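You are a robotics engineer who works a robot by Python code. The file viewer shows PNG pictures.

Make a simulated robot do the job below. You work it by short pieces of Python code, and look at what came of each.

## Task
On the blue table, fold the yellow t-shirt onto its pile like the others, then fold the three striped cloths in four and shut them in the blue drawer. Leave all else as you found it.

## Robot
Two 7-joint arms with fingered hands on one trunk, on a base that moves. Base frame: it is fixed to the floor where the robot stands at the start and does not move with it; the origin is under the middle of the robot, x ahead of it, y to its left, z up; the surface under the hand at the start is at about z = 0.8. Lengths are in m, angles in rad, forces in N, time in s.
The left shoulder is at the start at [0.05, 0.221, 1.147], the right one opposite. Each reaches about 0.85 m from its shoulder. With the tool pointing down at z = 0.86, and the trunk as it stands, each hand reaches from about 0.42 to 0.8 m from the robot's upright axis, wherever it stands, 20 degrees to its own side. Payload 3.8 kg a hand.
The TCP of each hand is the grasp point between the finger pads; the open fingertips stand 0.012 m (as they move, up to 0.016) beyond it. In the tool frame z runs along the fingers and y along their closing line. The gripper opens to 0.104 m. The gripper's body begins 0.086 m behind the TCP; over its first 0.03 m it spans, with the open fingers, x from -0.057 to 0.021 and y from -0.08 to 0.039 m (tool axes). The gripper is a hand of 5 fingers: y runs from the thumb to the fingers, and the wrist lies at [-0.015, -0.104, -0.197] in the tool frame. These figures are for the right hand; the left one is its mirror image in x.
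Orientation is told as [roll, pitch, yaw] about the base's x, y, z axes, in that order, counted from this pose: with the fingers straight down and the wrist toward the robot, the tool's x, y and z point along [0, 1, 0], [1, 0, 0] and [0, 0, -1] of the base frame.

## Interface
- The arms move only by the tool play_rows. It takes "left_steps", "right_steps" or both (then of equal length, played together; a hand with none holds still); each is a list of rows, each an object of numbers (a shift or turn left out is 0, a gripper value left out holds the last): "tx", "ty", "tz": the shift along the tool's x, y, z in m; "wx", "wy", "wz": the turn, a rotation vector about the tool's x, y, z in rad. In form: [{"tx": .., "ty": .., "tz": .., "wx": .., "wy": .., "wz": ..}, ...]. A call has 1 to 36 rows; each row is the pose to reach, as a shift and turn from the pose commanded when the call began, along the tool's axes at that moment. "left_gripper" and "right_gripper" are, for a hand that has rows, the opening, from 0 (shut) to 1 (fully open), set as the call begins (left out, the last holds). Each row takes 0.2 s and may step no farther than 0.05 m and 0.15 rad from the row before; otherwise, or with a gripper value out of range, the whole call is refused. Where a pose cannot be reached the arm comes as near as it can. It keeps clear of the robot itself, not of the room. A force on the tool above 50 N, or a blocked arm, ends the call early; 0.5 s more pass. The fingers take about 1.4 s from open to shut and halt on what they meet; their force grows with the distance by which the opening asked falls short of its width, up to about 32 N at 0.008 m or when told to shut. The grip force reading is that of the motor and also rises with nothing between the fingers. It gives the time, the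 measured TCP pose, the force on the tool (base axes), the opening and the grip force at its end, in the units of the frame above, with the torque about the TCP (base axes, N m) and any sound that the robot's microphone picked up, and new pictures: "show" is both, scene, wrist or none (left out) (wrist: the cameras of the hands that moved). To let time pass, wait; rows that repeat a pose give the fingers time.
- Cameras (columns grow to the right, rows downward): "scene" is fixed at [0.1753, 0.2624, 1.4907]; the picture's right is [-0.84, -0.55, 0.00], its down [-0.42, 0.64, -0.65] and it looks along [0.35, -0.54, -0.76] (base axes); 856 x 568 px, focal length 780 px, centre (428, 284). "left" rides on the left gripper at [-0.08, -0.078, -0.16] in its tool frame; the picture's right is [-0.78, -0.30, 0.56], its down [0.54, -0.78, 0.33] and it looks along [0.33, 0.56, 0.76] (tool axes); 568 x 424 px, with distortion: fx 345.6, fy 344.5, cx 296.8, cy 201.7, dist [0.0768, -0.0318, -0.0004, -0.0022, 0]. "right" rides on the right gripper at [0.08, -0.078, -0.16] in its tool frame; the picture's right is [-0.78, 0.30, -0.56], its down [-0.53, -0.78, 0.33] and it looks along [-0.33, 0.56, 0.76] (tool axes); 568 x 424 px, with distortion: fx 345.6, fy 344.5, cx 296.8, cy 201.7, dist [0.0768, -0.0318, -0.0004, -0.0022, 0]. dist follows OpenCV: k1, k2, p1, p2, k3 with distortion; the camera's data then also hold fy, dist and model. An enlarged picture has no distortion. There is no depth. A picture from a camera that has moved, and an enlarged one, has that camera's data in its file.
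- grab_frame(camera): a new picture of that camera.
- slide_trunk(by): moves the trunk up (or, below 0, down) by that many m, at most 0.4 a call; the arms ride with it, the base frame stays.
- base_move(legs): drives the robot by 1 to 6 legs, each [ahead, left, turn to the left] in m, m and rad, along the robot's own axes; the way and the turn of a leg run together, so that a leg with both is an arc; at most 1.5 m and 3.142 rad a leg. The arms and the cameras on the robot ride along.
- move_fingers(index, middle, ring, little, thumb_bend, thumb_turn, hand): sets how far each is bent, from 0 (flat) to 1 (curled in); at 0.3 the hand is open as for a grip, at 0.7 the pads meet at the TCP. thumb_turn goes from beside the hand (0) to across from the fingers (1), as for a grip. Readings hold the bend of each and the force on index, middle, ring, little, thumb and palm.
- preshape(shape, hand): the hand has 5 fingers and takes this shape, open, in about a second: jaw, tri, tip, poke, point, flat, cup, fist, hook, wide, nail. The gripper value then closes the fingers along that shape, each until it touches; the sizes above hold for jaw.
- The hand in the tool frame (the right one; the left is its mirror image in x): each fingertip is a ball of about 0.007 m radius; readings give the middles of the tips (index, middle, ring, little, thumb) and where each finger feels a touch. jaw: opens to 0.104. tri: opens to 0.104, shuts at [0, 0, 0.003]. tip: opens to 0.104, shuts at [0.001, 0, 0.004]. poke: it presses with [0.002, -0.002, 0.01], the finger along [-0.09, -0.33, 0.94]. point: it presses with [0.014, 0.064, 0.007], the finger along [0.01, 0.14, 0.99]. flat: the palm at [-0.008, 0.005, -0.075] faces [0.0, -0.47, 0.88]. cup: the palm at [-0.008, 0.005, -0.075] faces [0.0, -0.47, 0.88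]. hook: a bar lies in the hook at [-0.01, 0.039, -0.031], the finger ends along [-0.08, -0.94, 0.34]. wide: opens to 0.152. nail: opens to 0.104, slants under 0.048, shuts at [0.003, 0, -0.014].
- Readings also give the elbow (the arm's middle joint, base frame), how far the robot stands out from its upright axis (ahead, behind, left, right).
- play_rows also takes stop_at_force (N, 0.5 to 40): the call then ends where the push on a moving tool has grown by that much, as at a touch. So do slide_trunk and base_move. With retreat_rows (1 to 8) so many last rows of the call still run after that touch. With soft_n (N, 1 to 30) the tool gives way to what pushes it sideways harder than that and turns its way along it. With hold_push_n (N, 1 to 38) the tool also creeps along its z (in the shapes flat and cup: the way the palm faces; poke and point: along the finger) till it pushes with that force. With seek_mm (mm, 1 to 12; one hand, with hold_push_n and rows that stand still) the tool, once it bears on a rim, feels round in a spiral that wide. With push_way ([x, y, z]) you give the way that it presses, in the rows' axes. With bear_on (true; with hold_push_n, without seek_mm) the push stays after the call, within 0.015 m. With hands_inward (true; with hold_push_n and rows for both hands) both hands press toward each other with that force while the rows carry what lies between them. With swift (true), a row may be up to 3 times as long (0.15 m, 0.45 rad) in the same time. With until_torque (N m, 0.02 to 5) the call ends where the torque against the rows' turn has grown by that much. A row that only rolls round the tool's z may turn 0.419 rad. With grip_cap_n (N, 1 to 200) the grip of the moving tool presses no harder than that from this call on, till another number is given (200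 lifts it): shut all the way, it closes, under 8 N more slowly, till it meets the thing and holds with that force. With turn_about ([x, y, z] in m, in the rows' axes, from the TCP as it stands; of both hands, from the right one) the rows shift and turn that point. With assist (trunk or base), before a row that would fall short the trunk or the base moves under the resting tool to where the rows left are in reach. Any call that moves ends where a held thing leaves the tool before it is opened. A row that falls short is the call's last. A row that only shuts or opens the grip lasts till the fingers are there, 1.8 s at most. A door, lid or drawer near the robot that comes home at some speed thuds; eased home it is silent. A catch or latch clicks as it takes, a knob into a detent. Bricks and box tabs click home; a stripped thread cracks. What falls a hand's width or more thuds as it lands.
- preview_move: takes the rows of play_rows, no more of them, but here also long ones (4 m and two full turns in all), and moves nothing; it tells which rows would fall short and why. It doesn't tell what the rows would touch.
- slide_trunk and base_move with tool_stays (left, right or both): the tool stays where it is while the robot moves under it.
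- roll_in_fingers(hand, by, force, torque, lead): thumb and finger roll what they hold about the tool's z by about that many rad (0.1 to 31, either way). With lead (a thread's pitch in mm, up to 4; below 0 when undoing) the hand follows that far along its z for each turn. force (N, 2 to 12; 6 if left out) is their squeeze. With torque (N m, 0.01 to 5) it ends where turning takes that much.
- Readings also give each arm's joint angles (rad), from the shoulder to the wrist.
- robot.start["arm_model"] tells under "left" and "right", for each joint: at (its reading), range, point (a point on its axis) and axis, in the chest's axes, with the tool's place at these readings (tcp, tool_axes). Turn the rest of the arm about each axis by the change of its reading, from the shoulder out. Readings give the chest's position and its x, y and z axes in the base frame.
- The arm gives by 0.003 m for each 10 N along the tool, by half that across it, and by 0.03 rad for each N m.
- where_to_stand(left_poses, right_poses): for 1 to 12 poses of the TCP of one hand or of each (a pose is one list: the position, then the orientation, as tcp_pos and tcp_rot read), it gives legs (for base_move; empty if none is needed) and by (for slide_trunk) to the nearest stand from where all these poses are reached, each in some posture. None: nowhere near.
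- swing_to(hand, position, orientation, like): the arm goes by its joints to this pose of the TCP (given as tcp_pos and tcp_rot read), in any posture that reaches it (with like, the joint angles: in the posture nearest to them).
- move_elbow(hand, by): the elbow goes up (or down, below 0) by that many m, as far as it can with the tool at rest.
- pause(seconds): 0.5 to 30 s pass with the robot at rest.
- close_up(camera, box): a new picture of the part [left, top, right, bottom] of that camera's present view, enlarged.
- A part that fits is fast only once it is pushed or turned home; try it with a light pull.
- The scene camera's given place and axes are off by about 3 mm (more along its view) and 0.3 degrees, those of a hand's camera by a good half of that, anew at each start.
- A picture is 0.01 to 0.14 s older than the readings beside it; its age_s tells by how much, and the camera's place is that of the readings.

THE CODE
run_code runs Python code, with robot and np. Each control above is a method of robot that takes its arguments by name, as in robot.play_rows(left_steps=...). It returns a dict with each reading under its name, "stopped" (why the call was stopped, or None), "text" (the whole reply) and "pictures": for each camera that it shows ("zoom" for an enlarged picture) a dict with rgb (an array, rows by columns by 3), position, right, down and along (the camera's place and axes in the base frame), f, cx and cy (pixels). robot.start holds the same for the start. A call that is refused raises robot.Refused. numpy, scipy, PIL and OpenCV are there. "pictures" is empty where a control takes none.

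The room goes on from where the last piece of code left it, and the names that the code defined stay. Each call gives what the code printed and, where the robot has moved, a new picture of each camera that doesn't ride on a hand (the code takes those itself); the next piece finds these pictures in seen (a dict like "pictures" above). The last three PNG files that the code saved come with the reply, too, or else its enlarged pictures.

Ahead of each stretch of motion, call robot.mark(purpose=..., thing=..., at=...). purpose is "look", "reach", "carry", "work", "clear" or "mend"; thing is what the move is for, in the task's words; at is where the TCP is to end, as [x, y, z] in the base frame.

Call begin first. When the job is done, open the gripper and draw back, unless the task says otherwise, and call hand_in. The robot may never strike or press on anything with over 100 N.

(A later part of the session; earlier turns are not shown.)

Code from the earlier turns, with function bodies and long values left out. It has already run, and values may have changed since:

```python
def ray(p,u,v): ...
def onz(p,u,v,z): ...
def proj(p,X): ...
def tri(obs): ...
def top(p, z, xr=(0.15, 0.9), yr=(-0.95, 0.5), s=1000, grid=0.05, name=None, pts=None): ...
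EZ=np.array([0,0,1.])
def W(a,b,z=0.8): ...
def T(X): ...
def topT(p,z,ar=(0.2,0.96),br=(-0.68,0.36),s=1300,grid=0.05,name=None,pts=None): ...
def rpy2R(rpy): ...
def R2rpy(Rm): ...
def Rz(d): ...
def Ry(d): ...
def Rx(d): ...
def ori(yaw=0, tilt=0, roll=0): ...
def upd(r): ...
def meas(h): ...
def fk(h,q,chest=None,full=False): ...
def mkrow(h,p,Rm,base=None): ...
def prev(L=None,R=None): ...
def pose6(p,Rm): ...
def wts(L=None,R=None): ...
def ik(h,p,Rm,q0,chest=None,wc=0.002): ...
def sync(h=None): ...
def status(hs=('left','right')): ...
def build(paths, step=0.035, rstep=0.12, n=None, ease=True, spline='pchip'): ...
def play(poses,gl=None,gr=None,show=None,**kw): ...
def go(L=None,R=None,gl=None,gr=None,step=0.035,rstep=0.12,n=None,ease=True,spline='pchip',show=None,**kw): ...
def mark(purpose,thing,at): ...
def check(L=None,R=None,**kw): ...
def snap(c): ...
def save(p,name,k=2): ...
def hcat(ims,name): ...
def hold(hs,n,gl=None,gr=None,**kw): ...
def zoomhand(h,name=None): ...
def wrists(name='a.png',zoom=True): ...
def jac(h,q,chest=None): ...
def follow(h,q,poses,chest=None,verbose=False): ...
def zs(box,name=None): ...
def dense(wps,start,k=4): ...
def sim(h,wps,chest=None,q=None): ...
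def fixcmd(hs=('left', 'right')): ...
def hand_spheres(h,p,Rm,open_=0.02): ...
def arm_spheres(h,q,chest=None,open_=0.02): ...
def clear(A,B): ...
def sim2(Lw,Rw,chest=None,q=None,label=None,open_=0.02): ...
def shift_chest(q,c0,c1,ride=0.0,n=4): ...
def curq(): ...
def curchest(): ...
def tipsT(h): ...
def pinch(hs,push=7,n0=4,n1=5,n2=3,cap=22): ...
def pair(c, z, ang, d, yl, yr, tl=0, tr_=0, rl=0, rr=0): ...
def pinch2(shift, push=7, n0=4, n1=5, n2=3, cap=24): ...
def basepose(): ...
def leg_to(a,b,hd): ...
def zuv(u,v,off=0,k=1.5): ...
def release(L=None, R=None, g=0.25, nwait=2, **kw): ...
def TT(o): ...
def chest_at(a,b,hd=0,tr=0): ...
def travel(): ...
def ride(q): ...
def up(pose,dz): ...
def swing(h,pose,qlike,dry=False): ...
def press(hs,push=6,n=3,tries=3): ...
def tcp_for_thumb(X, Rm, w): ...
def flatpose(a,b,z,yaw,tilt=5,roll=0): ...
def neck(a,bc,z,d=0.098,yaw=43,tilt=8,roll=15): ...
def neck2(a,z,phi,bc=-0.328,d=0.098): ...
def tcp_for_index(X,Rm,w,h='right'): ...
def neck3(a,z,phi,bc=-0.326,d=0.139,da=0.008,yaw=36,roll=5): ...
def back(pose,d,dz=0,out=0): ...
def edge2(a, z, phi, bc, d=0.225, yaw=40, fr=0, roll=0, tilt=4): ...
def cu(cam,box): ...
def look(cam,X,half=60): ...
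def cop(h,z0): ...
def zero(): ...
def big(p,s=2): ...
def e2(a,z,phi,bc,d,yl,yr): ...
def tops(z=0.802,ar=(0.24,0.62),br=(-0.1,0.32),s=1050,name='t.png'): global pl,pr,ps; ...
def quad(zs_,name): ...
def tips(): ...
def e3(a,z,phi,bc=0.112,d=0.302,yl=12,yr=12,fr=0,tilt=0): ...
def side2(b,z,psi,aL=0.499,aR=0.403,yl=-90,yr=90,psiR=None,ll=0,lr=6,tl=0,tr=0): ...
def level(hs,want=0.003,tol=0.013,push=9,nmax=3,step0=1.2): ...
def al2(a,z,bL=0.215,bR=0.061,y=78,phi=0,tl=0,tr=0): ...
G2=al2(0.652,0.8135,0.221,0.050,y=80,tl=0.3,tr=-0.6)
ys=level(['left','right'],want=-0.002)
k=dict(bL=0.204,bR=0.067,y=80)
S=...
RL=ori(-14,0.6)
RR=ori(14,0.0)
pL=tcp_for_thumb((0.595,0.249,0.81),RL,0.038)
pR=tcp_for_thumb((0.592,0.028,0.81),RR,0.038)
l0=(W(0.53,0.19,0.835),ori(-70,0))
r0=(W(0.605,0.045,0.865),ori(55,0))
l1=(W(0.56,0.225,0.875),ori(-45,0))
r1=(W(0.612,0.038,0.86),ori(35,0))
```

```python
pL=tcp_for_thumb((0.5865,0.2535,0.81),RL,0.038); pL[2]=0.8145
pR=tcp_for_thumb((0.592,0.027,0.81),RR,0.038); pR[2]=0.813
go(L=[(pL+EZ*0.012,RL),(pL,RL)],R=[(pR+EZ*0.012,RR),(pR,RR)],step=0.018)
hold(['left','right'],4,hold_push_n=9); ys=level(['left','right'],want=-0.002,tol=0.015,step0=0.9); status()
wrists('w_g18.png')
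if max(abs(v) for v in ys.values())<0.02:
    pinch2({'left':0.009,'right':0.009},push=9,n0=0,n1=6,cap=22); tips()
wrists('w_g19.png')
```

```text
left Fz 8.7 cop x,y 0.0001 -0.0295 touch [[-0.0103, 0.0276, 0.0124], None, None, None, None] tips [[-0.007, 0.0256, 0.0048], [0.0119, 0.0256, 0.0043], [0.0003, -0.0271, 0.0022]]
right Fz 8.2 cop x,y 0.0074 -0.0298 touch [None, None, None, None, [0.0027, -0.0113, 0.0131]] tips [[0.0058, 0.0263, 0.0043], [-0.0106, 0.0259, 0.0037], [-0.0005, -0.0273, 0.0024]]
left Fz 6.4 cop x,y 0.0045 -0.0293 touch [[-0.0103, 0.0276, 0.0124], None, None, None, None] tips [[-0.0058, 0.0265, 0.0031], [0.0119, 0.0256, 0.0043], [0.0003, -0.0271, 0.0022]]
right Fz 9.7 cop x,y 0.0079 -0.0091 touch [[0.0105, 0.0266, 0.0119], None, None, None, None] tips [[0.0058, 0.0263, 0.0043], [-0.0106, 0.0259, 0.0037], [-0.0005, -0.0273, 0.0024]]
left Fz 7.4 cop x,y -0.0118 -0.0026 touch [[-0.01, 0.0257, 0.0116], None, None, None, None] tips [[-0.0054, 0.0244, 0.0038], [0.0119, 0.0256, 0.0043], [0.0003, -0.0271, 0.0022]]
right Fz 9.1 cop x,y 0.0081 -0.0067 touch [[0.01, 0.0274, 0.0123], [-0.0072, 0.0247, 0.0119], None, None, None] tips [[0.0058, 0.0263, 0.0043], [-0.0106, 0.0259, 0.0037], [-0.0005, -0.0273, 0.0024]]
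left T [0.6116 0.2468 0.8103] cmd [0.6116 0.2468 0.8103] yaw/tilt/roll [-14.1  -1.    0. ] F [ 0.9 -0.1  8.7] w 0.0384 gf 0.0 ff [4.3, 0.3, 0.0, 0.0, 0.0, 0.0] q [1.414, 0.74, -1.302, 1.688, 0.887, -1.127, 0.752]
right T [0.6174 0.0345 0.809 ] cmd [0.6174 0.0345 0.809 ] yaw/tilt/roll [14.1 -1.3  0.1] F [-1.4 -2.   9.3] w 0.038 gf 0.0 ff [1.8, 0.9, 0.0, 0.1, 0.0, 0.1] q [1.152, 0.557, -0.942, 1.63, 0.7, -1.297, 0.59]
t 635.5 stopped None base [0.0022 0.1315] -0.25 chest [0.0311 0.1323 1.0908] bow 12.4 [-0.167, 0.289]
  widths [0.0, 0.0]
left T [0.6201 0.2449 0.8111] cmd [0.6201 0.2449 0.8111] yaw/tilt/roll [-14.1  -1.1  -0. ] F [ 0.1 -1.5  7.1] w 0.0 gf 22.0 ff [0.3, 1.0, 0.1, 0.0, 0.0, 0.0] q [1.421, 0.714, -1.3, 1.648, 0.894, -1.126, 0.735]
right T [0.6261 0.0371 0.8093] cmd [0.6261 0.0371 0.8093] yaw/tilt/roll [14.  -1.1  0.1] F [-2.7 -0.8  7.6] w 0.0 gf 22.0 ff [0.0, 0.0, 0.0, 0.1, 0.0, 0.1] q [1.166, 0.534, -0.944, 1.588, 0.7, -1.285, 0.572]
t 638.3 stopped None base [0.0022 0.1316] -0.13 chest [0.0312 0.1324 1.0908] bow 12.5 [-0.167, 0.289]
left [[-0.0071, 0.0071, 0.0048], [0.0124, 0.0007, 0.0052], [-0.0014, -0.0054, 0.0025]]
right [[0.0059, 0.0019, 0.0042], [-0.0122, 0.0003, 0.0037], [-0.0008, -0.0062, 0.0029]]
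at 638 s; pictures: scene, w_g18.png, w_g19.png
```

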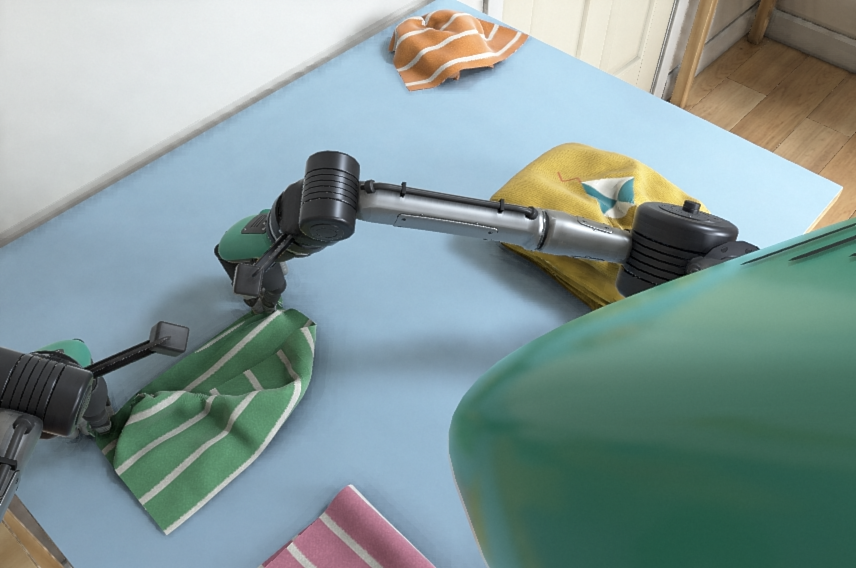

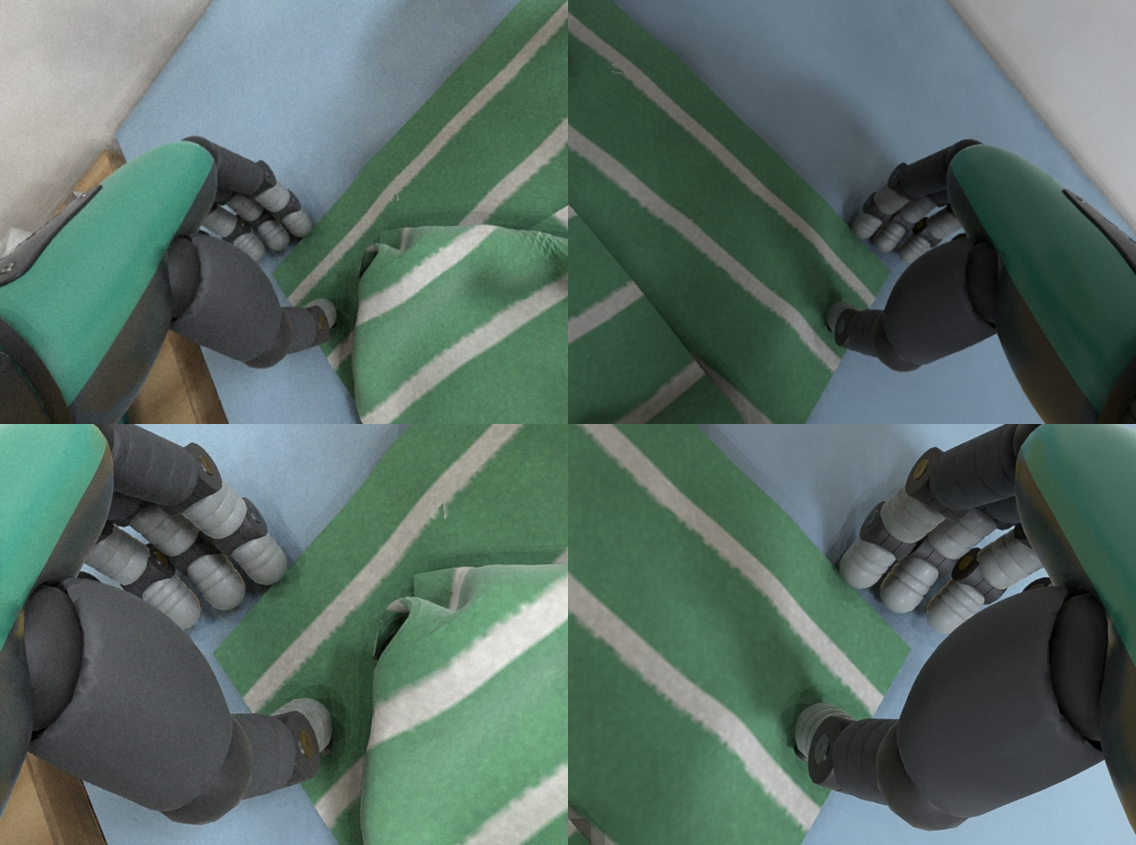

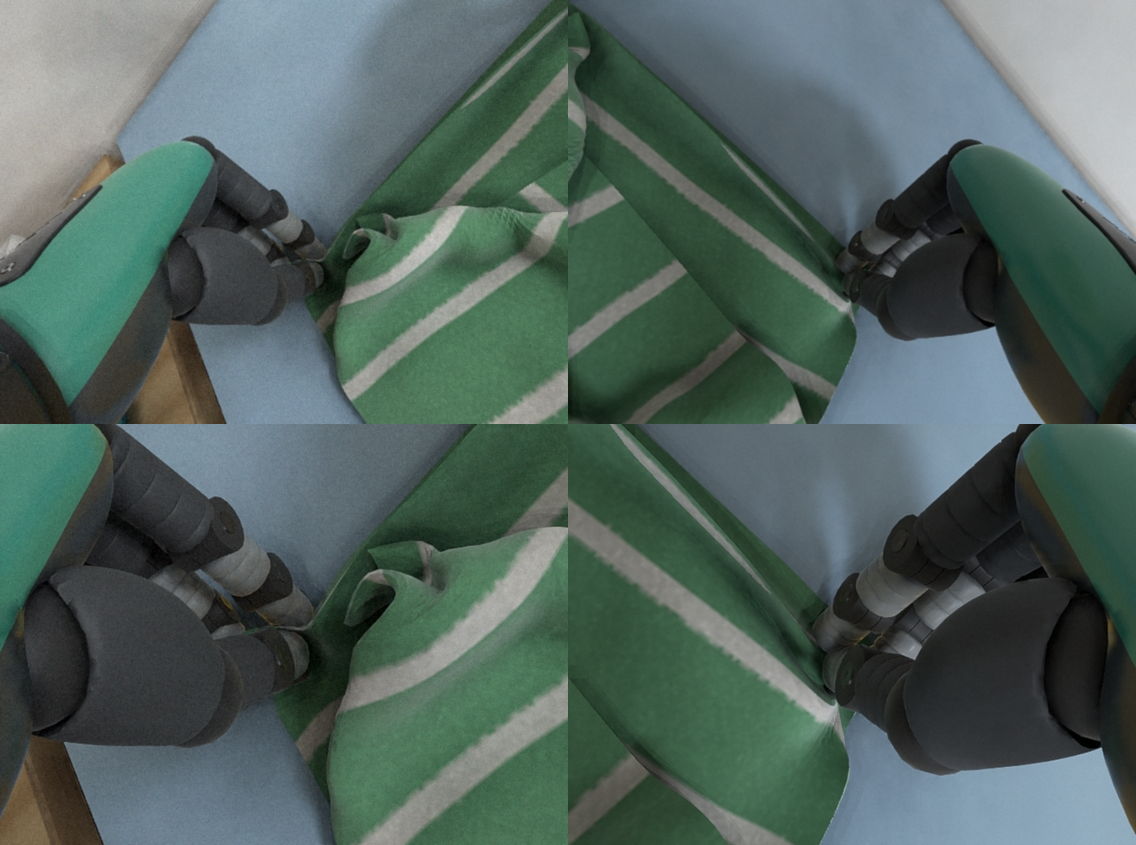

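```python
bc,d=0.15,0.204
S=[e3(0.615,0.87,2,0.142,d,14,14),e3(0.61,1.02,6,0.146,d,15,15),e3(0.665,1.155,10,bc,d,16,16)]
sim2([s[0] for s in S],[s[1] for s in S],curchest(),curq(),'')
mark('work','green striped cloth: hang it from two corners',S[-1][1][0])
go(L=[s[0] for s in S],R=[s[1] for s in S],step=0.028); status(); tips()
wrists('w_g20.png')
```

```text
l: err 0.000@2 marg 0.54 j6@2 elb [0.3  0.53 1.02] | r: err 0.000@2 marg 0.38 j6@2 elb [ 0.3  -0.23  0.96] |  clear (0.03, 11, 11) @ 0
left T [0.6685 0.2517 1.155 ] cmd [0.665 0.252 1.155] yaw/tilt/roll [-15.8   8.9   2.8] F [ 0.5 -0.5  0.7] w 0.0 gf 21.9 ff [0.0, 0.0, 0.1, 0.1, 0.0, 0.0] q [1.986, 0.499, -1.075, 1.265, 1.152, -1.48, 0.41]
right T [0.6663 0.0499 1.1555] cmd [0.665 0.048 1.155] yaw/tilt/roll [16.1  9.3 -2.9] F [-1.1 -1.4  0.2] w 0.0 gf 21.5 ff [0.0, 0.0, 0.0, 0.0, 0.0, 0.0] q [1.827, 0.286, -0.768, 1.237, 0.848, -1.627, 0.358]
t 641.8 stopped None base [0.0022 0.1315] -0.25 chest [0.0334 0.1321 1.0892] bow 12.7 [-0.167, 0.289]
left [[-0.0064, 0.0077, 0.0053], [0.0124, 0.0007, 0.0052], [0.0004, -0.0056, 0.0025]]
right [[0.0059, 0.0019, 0.0042], [-0.0098, 0.0011, 0.0052], [-0.0009, -0.0063, 0.0019]]
at 643 s; pictures: scene, w_g20.png
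```

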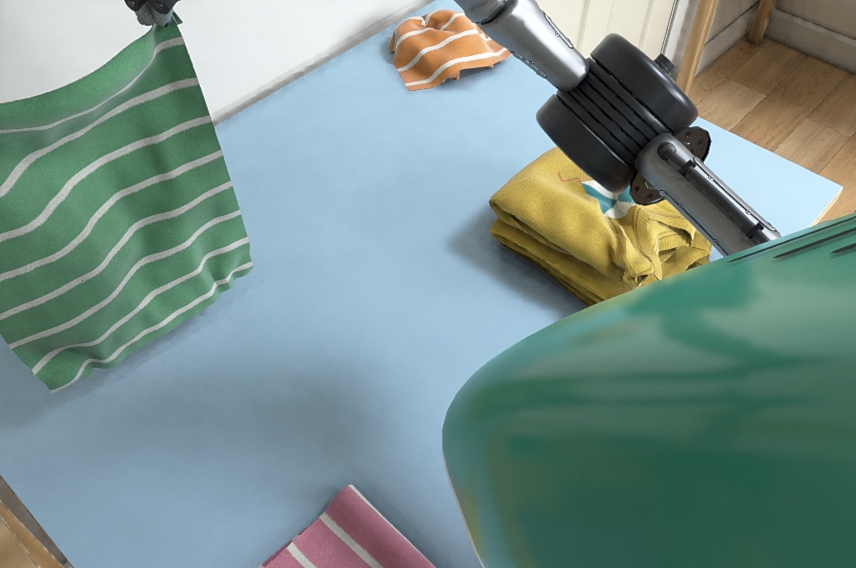

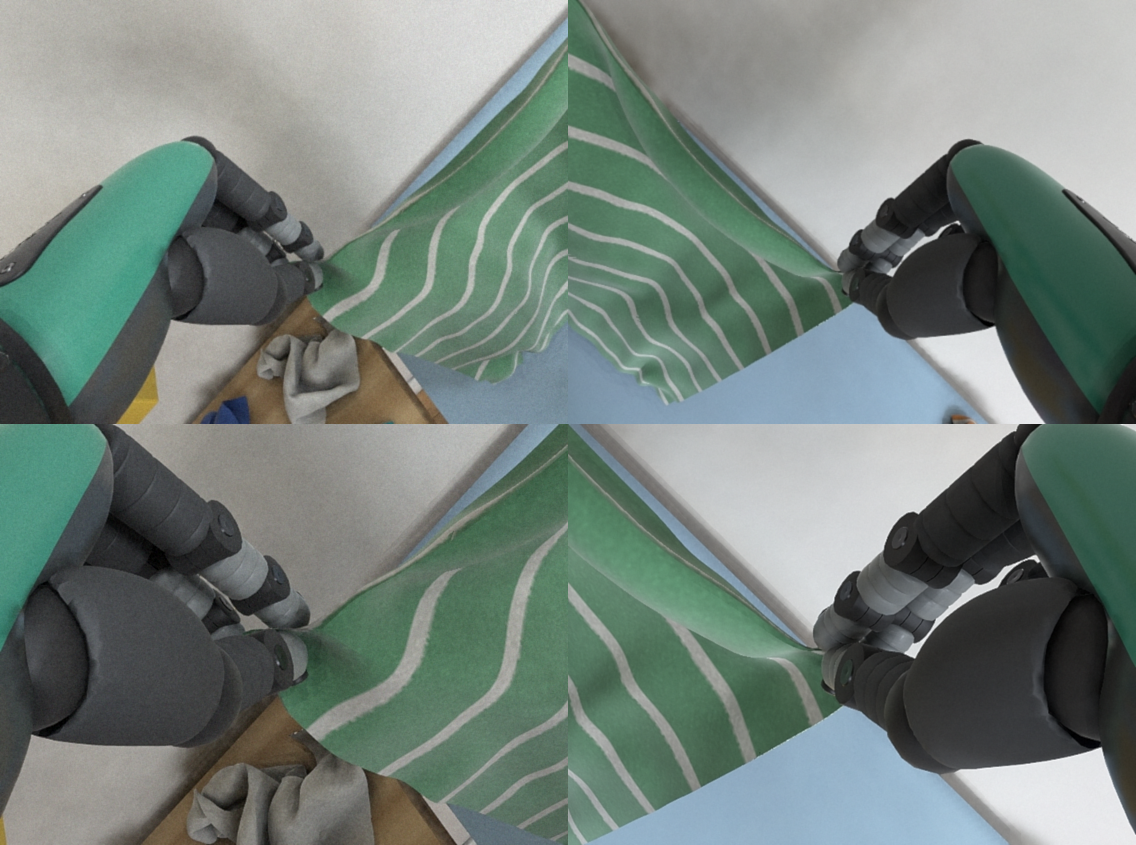

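```python
d=0.208
S=[e3(0.655,1.115,6,bc,d,16,16),e3(0.565,1.015,3,bc,d,17,17),e3(0.445,0.90,-2,bc,d,18,18)]
sim2([s[0] for s in S],[s[1] for s in S],curchest(),curq(),'')
mark('work','green striped cloth: lay its lower half flat',S[-1][1][0])
go(L=[s[0] for s in S],R=[s[1] for s in S],step=0.022); status(); tips()
wrists('w_g21.png',zoom=False); tops(name='t_g14.png',ar=(0.40,0.72),br=(-0.02,0.32),s=1300)
```

```text
l: err 0.000@1 marg 0.14 j4@2 elb [0.23 0.6  1.04] | r: err 0.000@1 marg 0.18 j4@2 elb [ 0.26 -0.27  0.95] |  clear (0.041, 11, 11) @ 0
left T [0.4457 0.2534 0.9014] cmd [0.445 0.254 0.9  ] yaw/tilt/roll [-17.8  -2.5  -0.6] F [ 0.8 -0.3  0.9] w 0.0 gf 22.2 ff [0.0, 0.0, 0.0, 0.0, 0.0, 0.1] q [1.44, 1.07, -1.141, 2.36, 1.061, -1.403, 0.939]
right T [0.4454 0.0467 0.9013] cmd [0.445 0.046 0.9  ] yaw/tilt/roll [18.  -1.9  0.5] F [-1.2 -1.2 -0.2] w 0.0 gf 22.2 ff [0.1, 0.0, 0.0, 0.0, 0.0, 0.0] q [1.091, 0.754, -0.808, 2.328, 0.84, -1.684, 0.852]
t 646.8 stopped None base [0.0023 0.1315] -0.25 chest [0.0327 0.1323 1.0913] bow 12.5 [-0.167, 0.289]
left [[-0.0064, 0.0077, 0.0053], [0.0124, 0.0007, 0.0052], [0.0004, -0.0056, 0.0025]]
right [[0.0059, 0.0019, 0.0042], [-0.0098, 0.0011, 0.0052], [-0.0009, -0.0063, 0.0019]]
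at 647 s; pictures: scene, w_g21.png, t_g14.png
```

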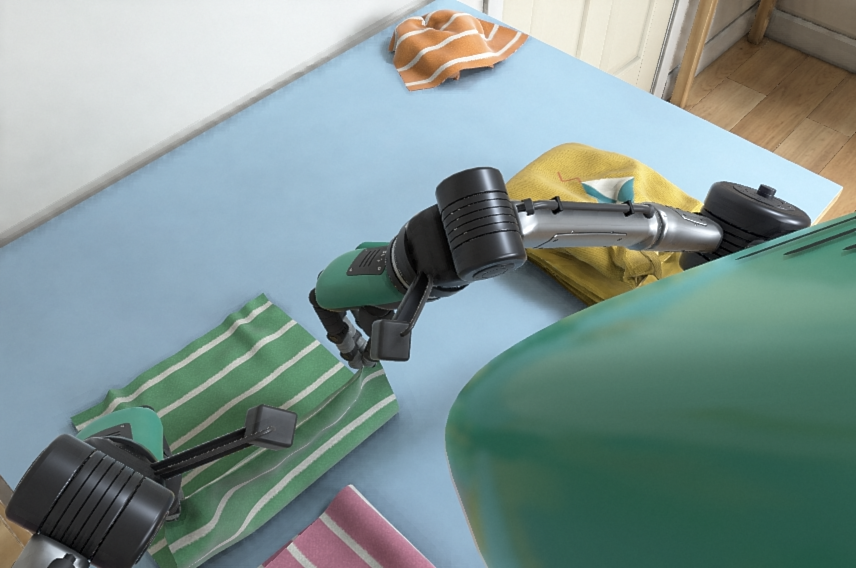

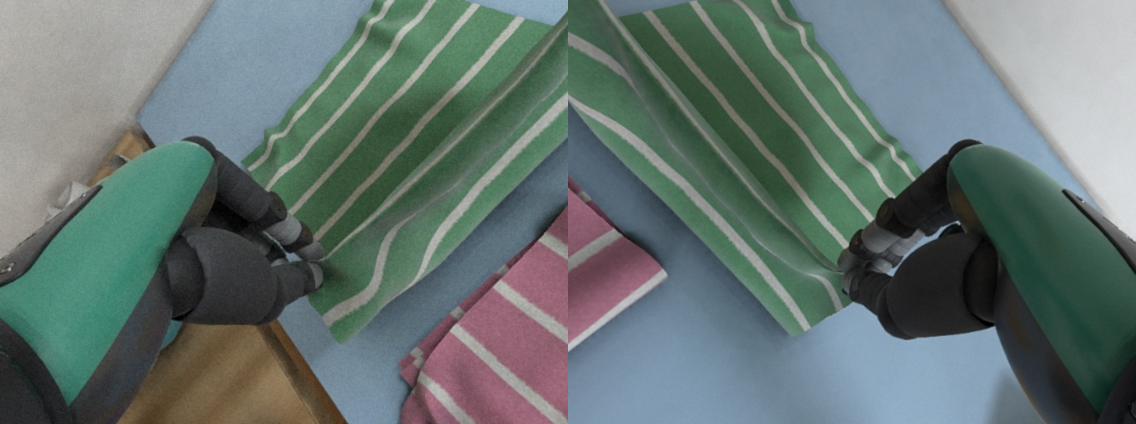

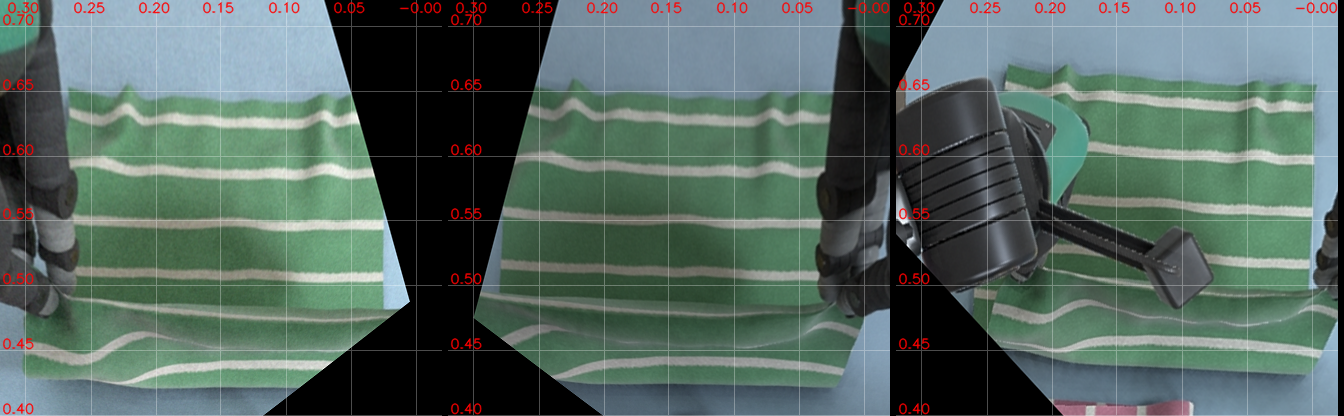

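```python
bc=0.149
S=[e3(0.52,0.905,0,bc,d,18,18),e3(0.58,0.868,0,bc,d,16,16),e3(0.602,0.838,0,bc,d,15,15)]
mark('work','green striped cloth: first fold',S[-1][1][0])
go(L=[s[0] for s in S],R=[s[1] for s in S],step=0.02); status(); tips()
wrists('w_g22.png'); tops(z=0.804,name='t_g15.png',ar=(0.42,0.70),br=(-0.02,0.32),s=1300)
```

```text
left T [0.6028 0.2531 0.8386] cmd [0.602 0.253 0.838] yaw/tilt/roll [-15.   -0.8   0. ] F [ 0.5 -0.   1.3] w 0.0 gf 22.4 ff [0.0, 0.0, 0.0, 0.0, 0.0, 0.0] q [1.429, 0.784, -1.251, 1.759, 0.927, -1.182, 0.726]
right T [0.6025 0.0454 0.8387] cmd [0.602 0.045 0.838] yaw/tilt/roll [15.1 -0.  -0.3] F [-1.6 -1.4  0. ] w 0.0 gf 20.9 ff [0.0, 0.0, 0.1, 0.0, 0.0, 0.0] q [1.159, 0.564, -0.913, 1.735, 0.695, -1.372, 0.614]
t 649.5 stopped None base [0.0022 0.1315] -0.25 chest [0.0328 0.1322 1.0907] bow 12.6 [-0.167, 0.289]
left [[-0.0064, 0.0077, 0.0053], [0.0124, 0.0007, 0.0052], [0.0004, -0.0056, 0.0025]]
right [[0.0059, 0.0019, 0.0042], [-0.0098, 0.0011, 0.0052], [-0.0009, -0.0063, 0.0019]]
at 650 s; pictures: scene, w_g22.png, t_g15.png
```

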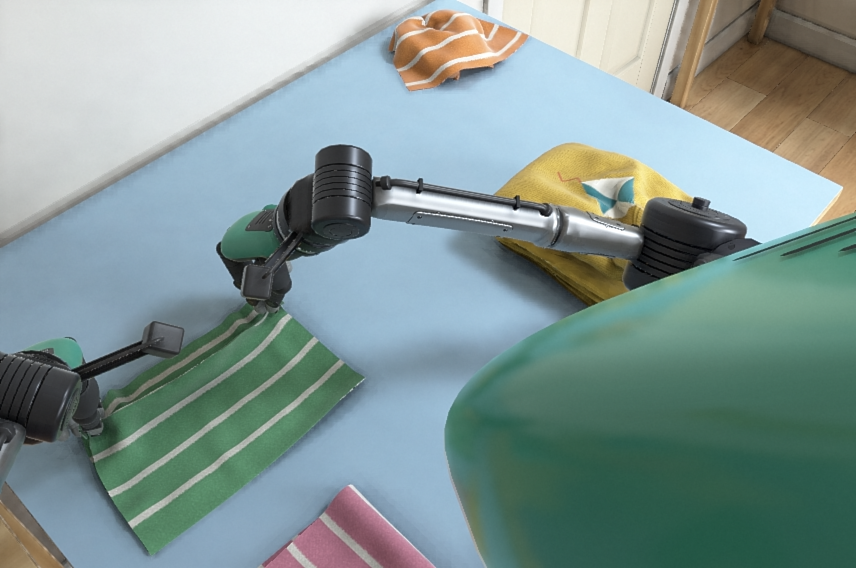

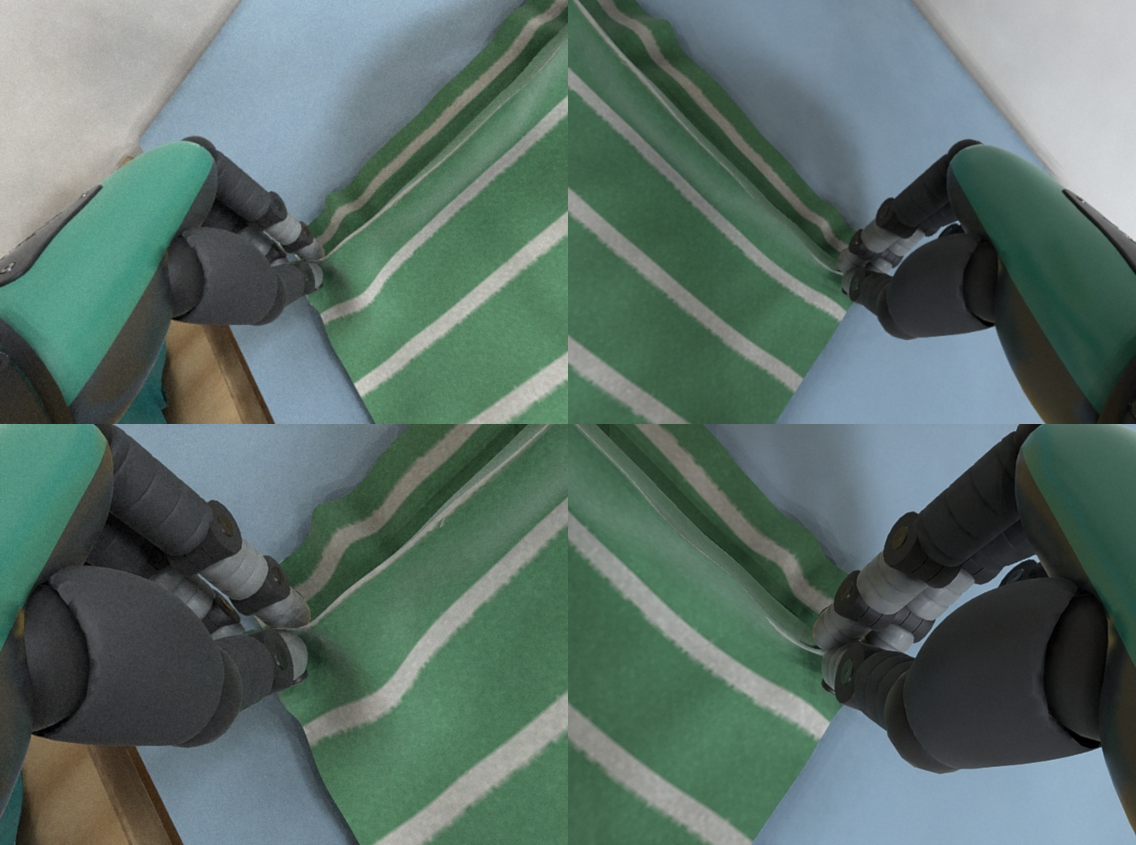

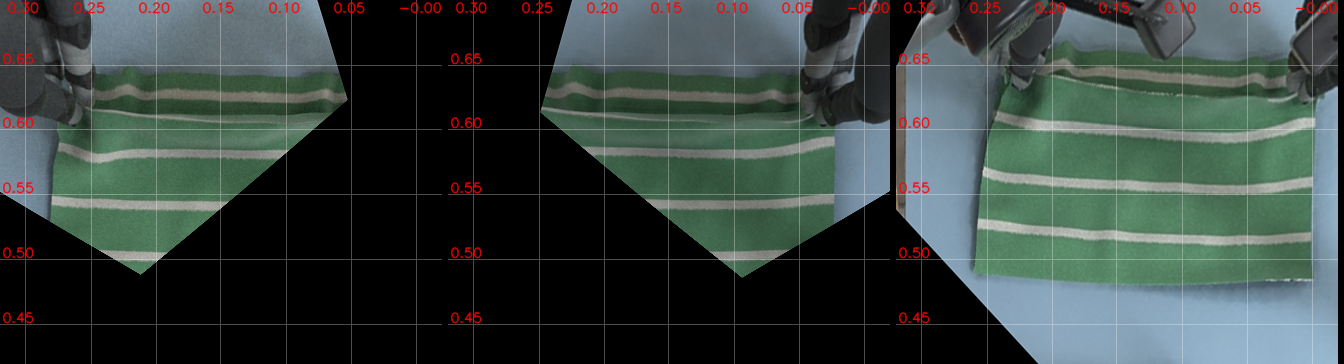

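```python
F0=[e3(0.619,0.834,0,bc,d,15,15),e3(0.617,0.821,0,bc,d-0.002,15,15)]
F1=e3(0.618,0.85,0,bc,d,18,18); F2=(W(0.615,0.20,0.90),ori(-45,0)),(W(0.56,0.03,0.89),ori(45,0))
go(L=[s[0] for s in F0],R=[s[1] for s in F0],step=0.012)
mark('clear','green striped cloth',F2[1][0])
release(L=[F0[1][0],F1[0],F2[0]],R=[F0[1][1],F1[1],F2[1]],g=0.36,nwait=4,step=0.025); status()
wrists('w_g23.png',zoom=False); tops(z=0.803,name='t_g16.png',ar=(0.42,0.70),br=(-0.02,0.32),s=1300)
```

```text
left T [0.6161 0.1999 0.9002] cmd [0.615 0.2   0.9  ] yaw/tilt/roll [-44.8  -0.6  -0.3] F [0.  0.  1.1] w 0.0391 gf 0.1 ff [0.1, 0.0, 0.0, 0.0, 0.0, 0.0] q [1.541, 0.639, -1.187, 1.539, 1.323, -1.161, 0.068]
right T [0.5604 0.0311 0.8908] cmd [0.56 0.03 0.89] yaw/tilt/roll [44.8 -0.4 -0.2] F [-0.5 -0.3  0.4] w 0.0388 gf 0.1 ff [0.0, 0.0, 0.0, 0.1, 0.0, 0.0] q [1.189, 0.702, -0.803, 1.817, 1.141, -1.353, 0.061]
t 654.5 stopped None base [0.0023 0.1315] -0.13 chest [0.0327 0.1324 1.0914] bow 12.5 [-0.167, 0.289]
at 655 s; pictures: scene, w_g23.png, t_g16.png
```

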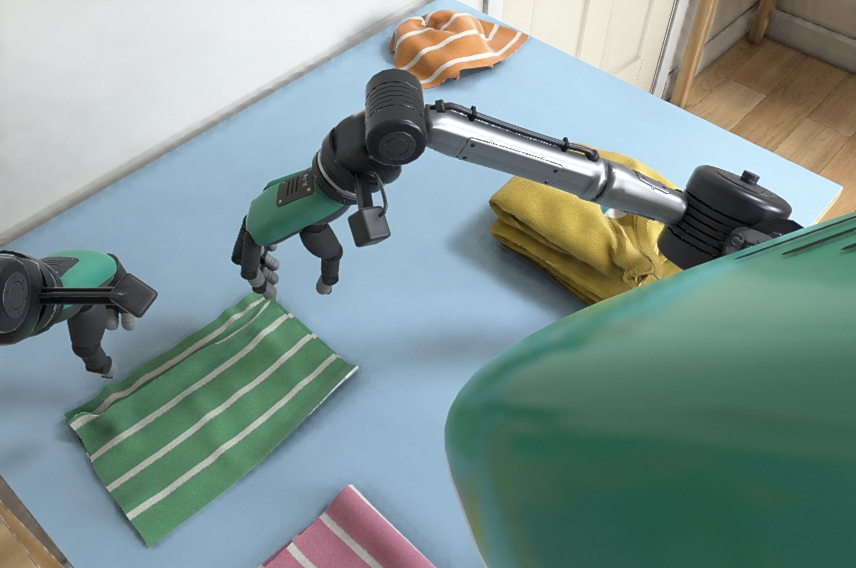

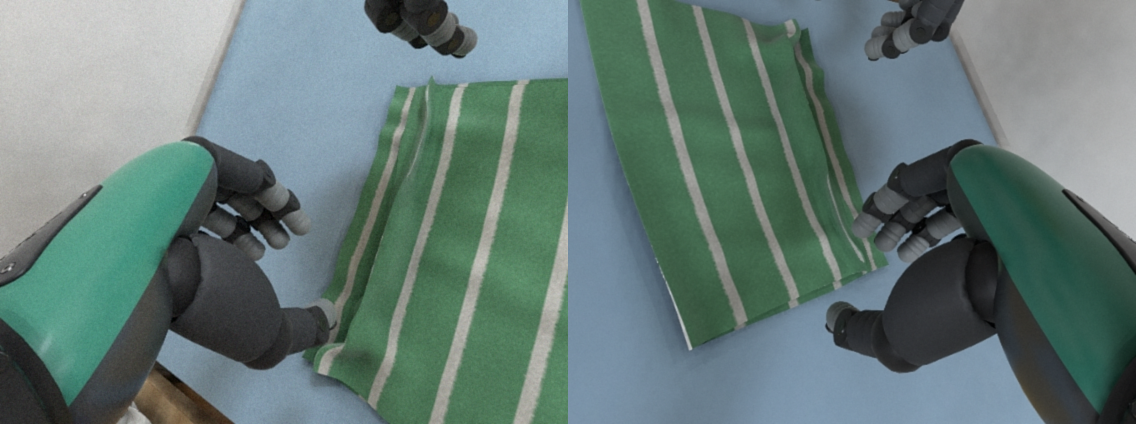

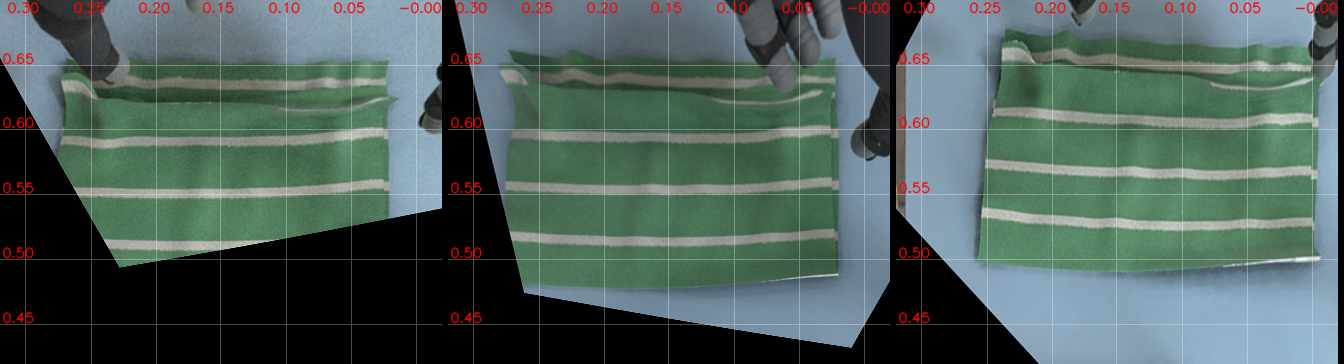

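```python
kw=dict(aL=0.617,aR=0.502,yl=-87,yr=90,lr=3,tl=0.2,tr=0.2)
bE=0.022; w=0.036; b0=bE-0.009+(w/2+0.008)
G1=side2(b0,0.855,0,**kw)
M=(W(0.617,0.11,0.89),ori(-70,0)),(W(0.515,0.035,0.875),ori(72,0,-2))
S=[M,G1,side2(b0,0.812,0,**kw),side2(0.06,0.875,3,psiR=0,**kw),side2(0.14,0.89,10,psiR=0,**kw),side2(0.22,0.825,15,psiR=8,**kw)]
sim2([s[0] for s in S],[s[1] for s in S],curchest(),curq(),'',open_=0.036)
mark('reach','green striped cloth: right end',W(0.502,b0,0.812))
go(L=[M[0],G1[0]],R=[M[1],G1[1]],gl=0.345,gr=0.345,step=0.035); status(); Z0=zero()
wrists('w_g24.png'); tops(name='t_g17.png',ar=(0.46,0.68),br=(-0.04,0.14),s=2000)
```

```text
l: err 0.000@1 marg 0.43 j2@2 elb [0.31 0.48 0.98] | r: err 0.000@1 marg 0.58 j6@3 elb [ 0.26 -0.27  0.94] |  clear (0.034, 3, 4) @ 0
left T [0.6179 0.0388 0.8546] cmd [0.617 0.039 0.855] yaw/tilt/roll [-86.8  -0.   -0.4] F [0.3 0.2 1.4] w 0.0357 gf 0.0 ff [0.0, 0.1, 0.0, 0.0, 0.0, 0.0] q [1.552, 0.028, -1.141, 0.798, 1.59, -1.26, -0.867]
right T [0.5021 0.0393 0.8552] cmd [0.502 0.039 0.855] yaw/tilt/roll [89.8 -0.  -2.9] F [0.8 1.2 0.6] w 0.0369 gf 0.0 ff [0.1, 0.1, 0.0, 0.0, 0.0, 0.0] q [1.11, 0.709, -0.789, 1.775, 1.529, -1.426, -0.764]
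t 657.0 stopped None base [0.0022 0.1315] -0.25 chest [0.0328 0.132  1.0914] bow 12.5 [-0.167, 0.289]
at 657 s; pictures: scene, w_g24.png, t_g17.png
```

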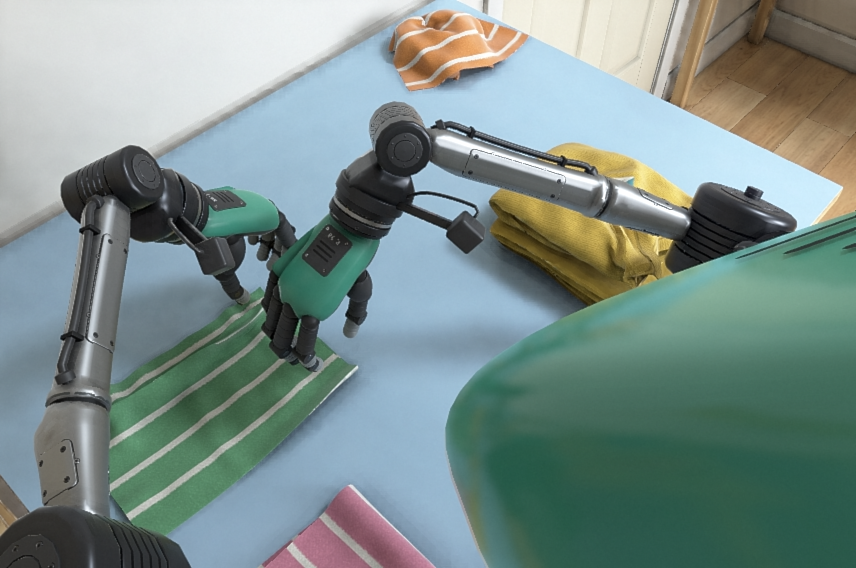

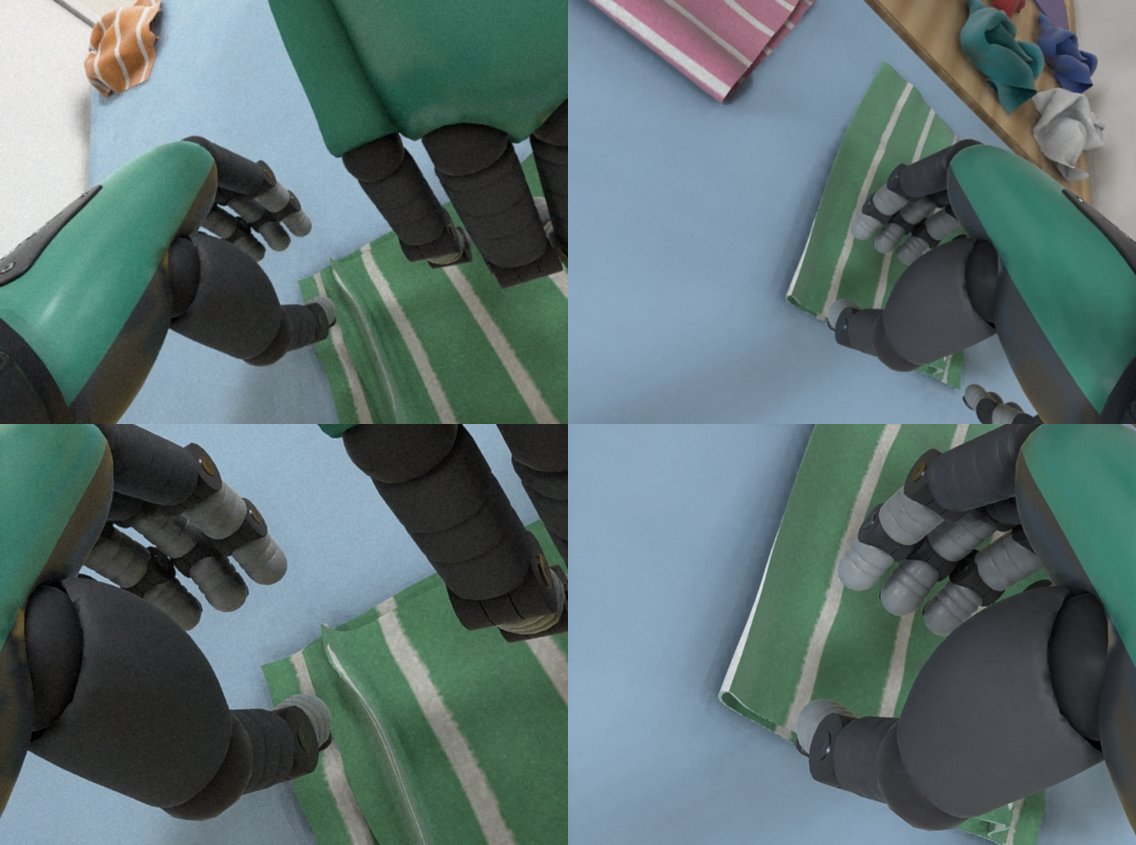

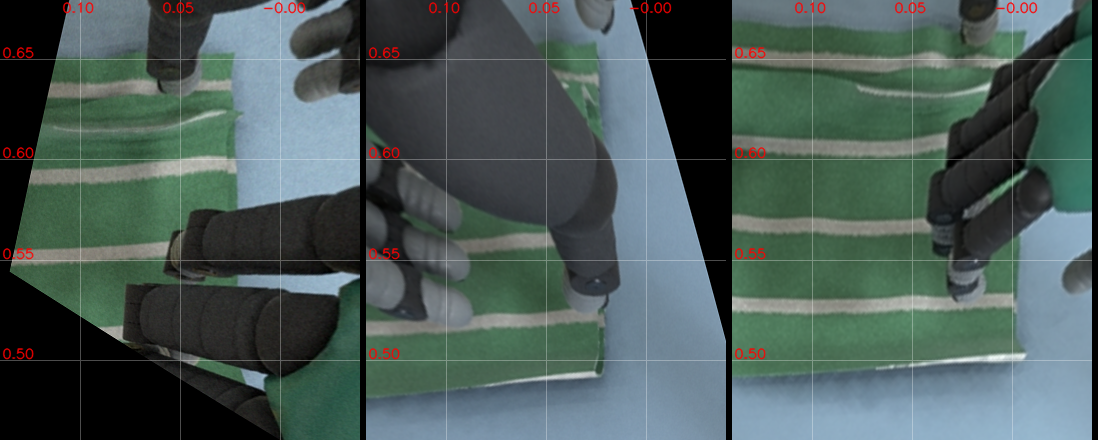

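```python
kw=dict(aL=0.621,aR=0.505,yl=-87,yr=90,lr=3,tl=-0.6,tr=0.4)
G2=side2(b0,0.8145,0,**kw)
go(L=[(G2[0][0]+EZ*0.0015,G2[0][1])],R=[G2[1]],step=0.018)
hold(['left','right'],4,hold_push_n=9); ys=level(['left','right'],want={'left':-0.003,'right':0.003},tol=0.015,step0=1.0); status()
if max(abs(v) for v in ys.values())<0.02:
    pinch2({'left':0.010,'right':-0.010},push=9,n0=0,n1=6,cap=22); tips()
wrists('w_g25.png')
```

```text
left Fz 6.0 cop x,y 0.001 -0.0214 touch [None, [0.0085, -0.0019, 0.0131], None, None, None] tips [[-0.0059, 0.0248, 0.004], [0.0115, 0.0247, 0.004], [0.0016, -0.0259, 0.0033]]
right Fz 8.9 cop x,y 0.0053 0.0269 touch [None, None, None, None, [0.0039, -0.0289, 0.0116]] tips [[0.0061, 0.0239, 0.0045], [-0.0103, 0.025, 0.0027], [0.0, -0.0258, 0.0017]]
left Fz 5.6 cop x,y -0.0096 0.0213 touch [[-0.0112, 0.0256, 0.0123], None, None, None, None] tips [[-0.0059, 0.0248, 0.004], [0.0115, 0.0247, 0.004], [-0.0005, -0.0256, 0.003]]
right Fz 8.3 cop x,y 0.0021 0.0054 touch [None, None, None, None, [0.0019, -0.0281, 0.0122]] tips [[0.0069, 0.0253, 0.0032], [-0.0103, 0.025, 0.0027], [-0.0009, -0.0251, 0.0031]]
left Fz 8.9 cop x,y -0.0045 0.003 touch [[-0.0095, 0.0252, 0.0112], None, None, None, None] tips [[-0.0059, 0.0248, 0.004], [0.0115, 0.0247, 0.004], [-0.0005, -0.0256, 0.003]]
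right Fz 7.0 cop x,y 0.0045 -0.0168 touch [None, None, None, None, [0.0039, -0.0292, 0.0112]] tips [[0.0064, 0.0255, 0.0041], [-0.0103, 0.025, 0.0027], [0.0003, -0.0263, 0.0035]]
left Fz 7.6 cop x,y -0.0037 0.0052 touch [[-0.0087, 0.0263, 0.013], None, None, None, None] tips [[-0.0059, 0.0248, 0.004], [0.0115, 0.0247, 0.004], [-0.0005, -0.0256, 0.003]]
right Fz 6.7 cop x,y -0.0 0.0004 touch [None, None, None, None, [0.0035, -0.0296, 0.0128]] tips [[0.006, 0.026, 0.0039], [-0.0103, 0.025, 0.0027], [0.0003, -0.0263, 0.0035]]
left T [0.6211 0.0389 0.8118] cmd [0.6211 0.0389 0.8118] yaw/tilt/roll [-86.8  -1.2  -0.4] F [-0.5  0.5  9. ] w 0.0369 gf 0.0 ff [4.4, 0.0, 0.1, 0.1, 0.0, 0.0] q [1.504, -0.026, -1.147, 0.686, 1.56, -1.222, -0.948]
right T [0.5056 0.041  0.81  ] cmd [0.5056 0.041  0.81  ] yaw/tilt/roll [89.8  1.  -3. ] F [2.1 2.  7.4] w 0.0372 gf 0.0 ff [0.0, 0.1, 0.0, 0.0, 4.0, 0.0] q [1.03, 0.702, -0.81, 1.731, 1.492, -1.346, -0.841]
t 661.7 stopped None base [0.0023 0.1315] -0.13 chest [0.0312 0.1326 1.0911] bow 12.4 [-0.167, 0.289]
  widths [0.0, 0.0]
left T [0.6212 0.0288 0.8123] cmd [0.6212 0.0288 0.8123] yaw/tilt/roll [-86.8  -1.1  -0.5] F [-2.1  0.7  7.2] w 0.0 gf 22.0 ff [0.0, 0.0, 0.1, 0.1, 0.0, 0.0] q [1.515, -0.07, -1.141, 0.628, 1.559, -1.218, -0.96]
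right T [0.5057 0.0305 0.8115] cmd [0.5057 0.0305 0.8115] yaw/tilt/roll [89.8  0.9 -3.2] F [3.1 1.5 7. ] w 0.0 gf 22.5 ff [0.1, 0.0, 0.0, 0.0, 0.0, 0.1] q [1.023, 0.724, -0.794, 1.737, 1.508, -1.351, -0.859]
t 664.3 stopped None base [0.0023 0.1315] -0.25 chest [0.0312 0.1325 1.0911] bow 12.4 [-0.167, 0.289]
left [[-0.0057, 0.0064, 0.0045], [0.0097, 0.0041, 0.0039], [0.0019, -0.0105, 0.0043]]
right [[0.0059, 0.0045, 0.0038], [-0.0143, 0.004, 0.0051], [-0.0011, -0.0105, 0.0051]]
at 664 s; pictures: scene, w_g25.png
```

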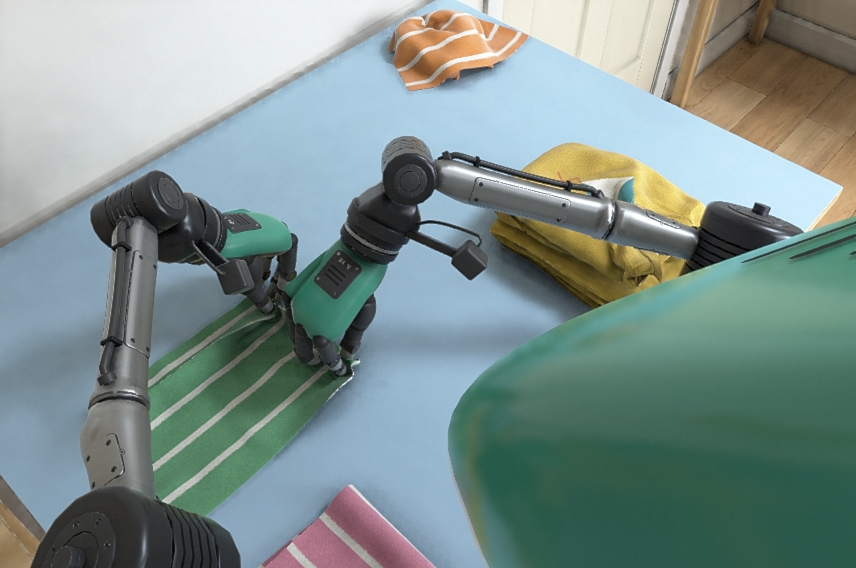

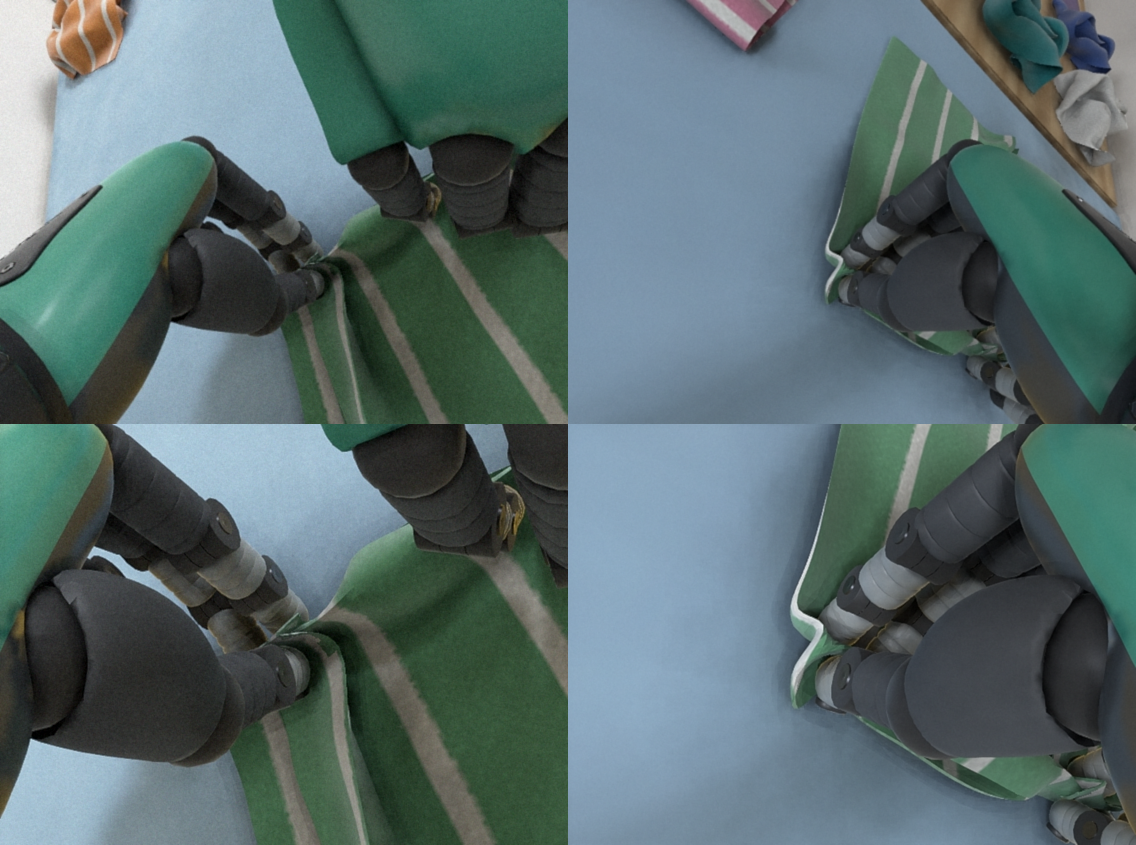

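```python
kw=dict(aL=0.6195,aR=0.5065,yl=-87,yr=90,lr=3)
S=[side2(0.052,0.862,1,psiR=0,**kw),side2(0.12,0.89,7,psiR=0,**kw),side2(0.18,0.868,12,psiR=3,**kw),side2(0.203,0.843,14,psiR=5,**kw)]
mark('work','green striped cloth: second fold',S[-1][1][0])
go(L=[s[0] for s in S],R=[s[1] for s in S],step=0.02); status(); tips()
wrists('w_g26.png'); tops(z=0.804,name='t_g18.png',ar=(0.45,0.69),br=(0.06,0.3),s=1800)
```

```text
left T [0.6197 0.204  0.8442] cmd [0.6195 0.203  0.843 ] yaw/tilt/roll [-86.8  13.7  -0.7] F [-0.1 -0.3  1.3] w 0.0 gf 22.3 ff [0.1, 0.0, 0.1, 0.0, 0.0, 0.1] q [1.33, 0.487, -0.93, 1.091, 1.813, -1.311, -1.127]
right T [0.5061 0.2034 0.8427] cmd [0.5065 0.203  0.843 ] yaw/tilt/roll [90.3 -5.1 -2.4] F [1.  1.  0.1] w 0.0 gf 21.8 ff [0.0, 0.0, 0.0, 0.1, 0.0, 0.0] q [1.276, 0.255, -1.014, 1.529, 1.274, -1.412, -0.536]
t 667.4 stopped None base [0.0023 0.1315] -0.25 chest [0.033  0.1323 1.0905] bow 12.6 [-0.167, 0.289]
left [[-0.0048, 0.0075, 0.0049], [0.0099, 0.0049, 0.0042], [0.0003, -0.0087, 0.0029]]
right [[0.007, 0.0046, 0.0047], [-0.0135, 0.004, 0.006], [-0.0011, -0.0105, 0.0051]]
at 667 s; pictures: scene, w_g26.png, t_g18.png
```

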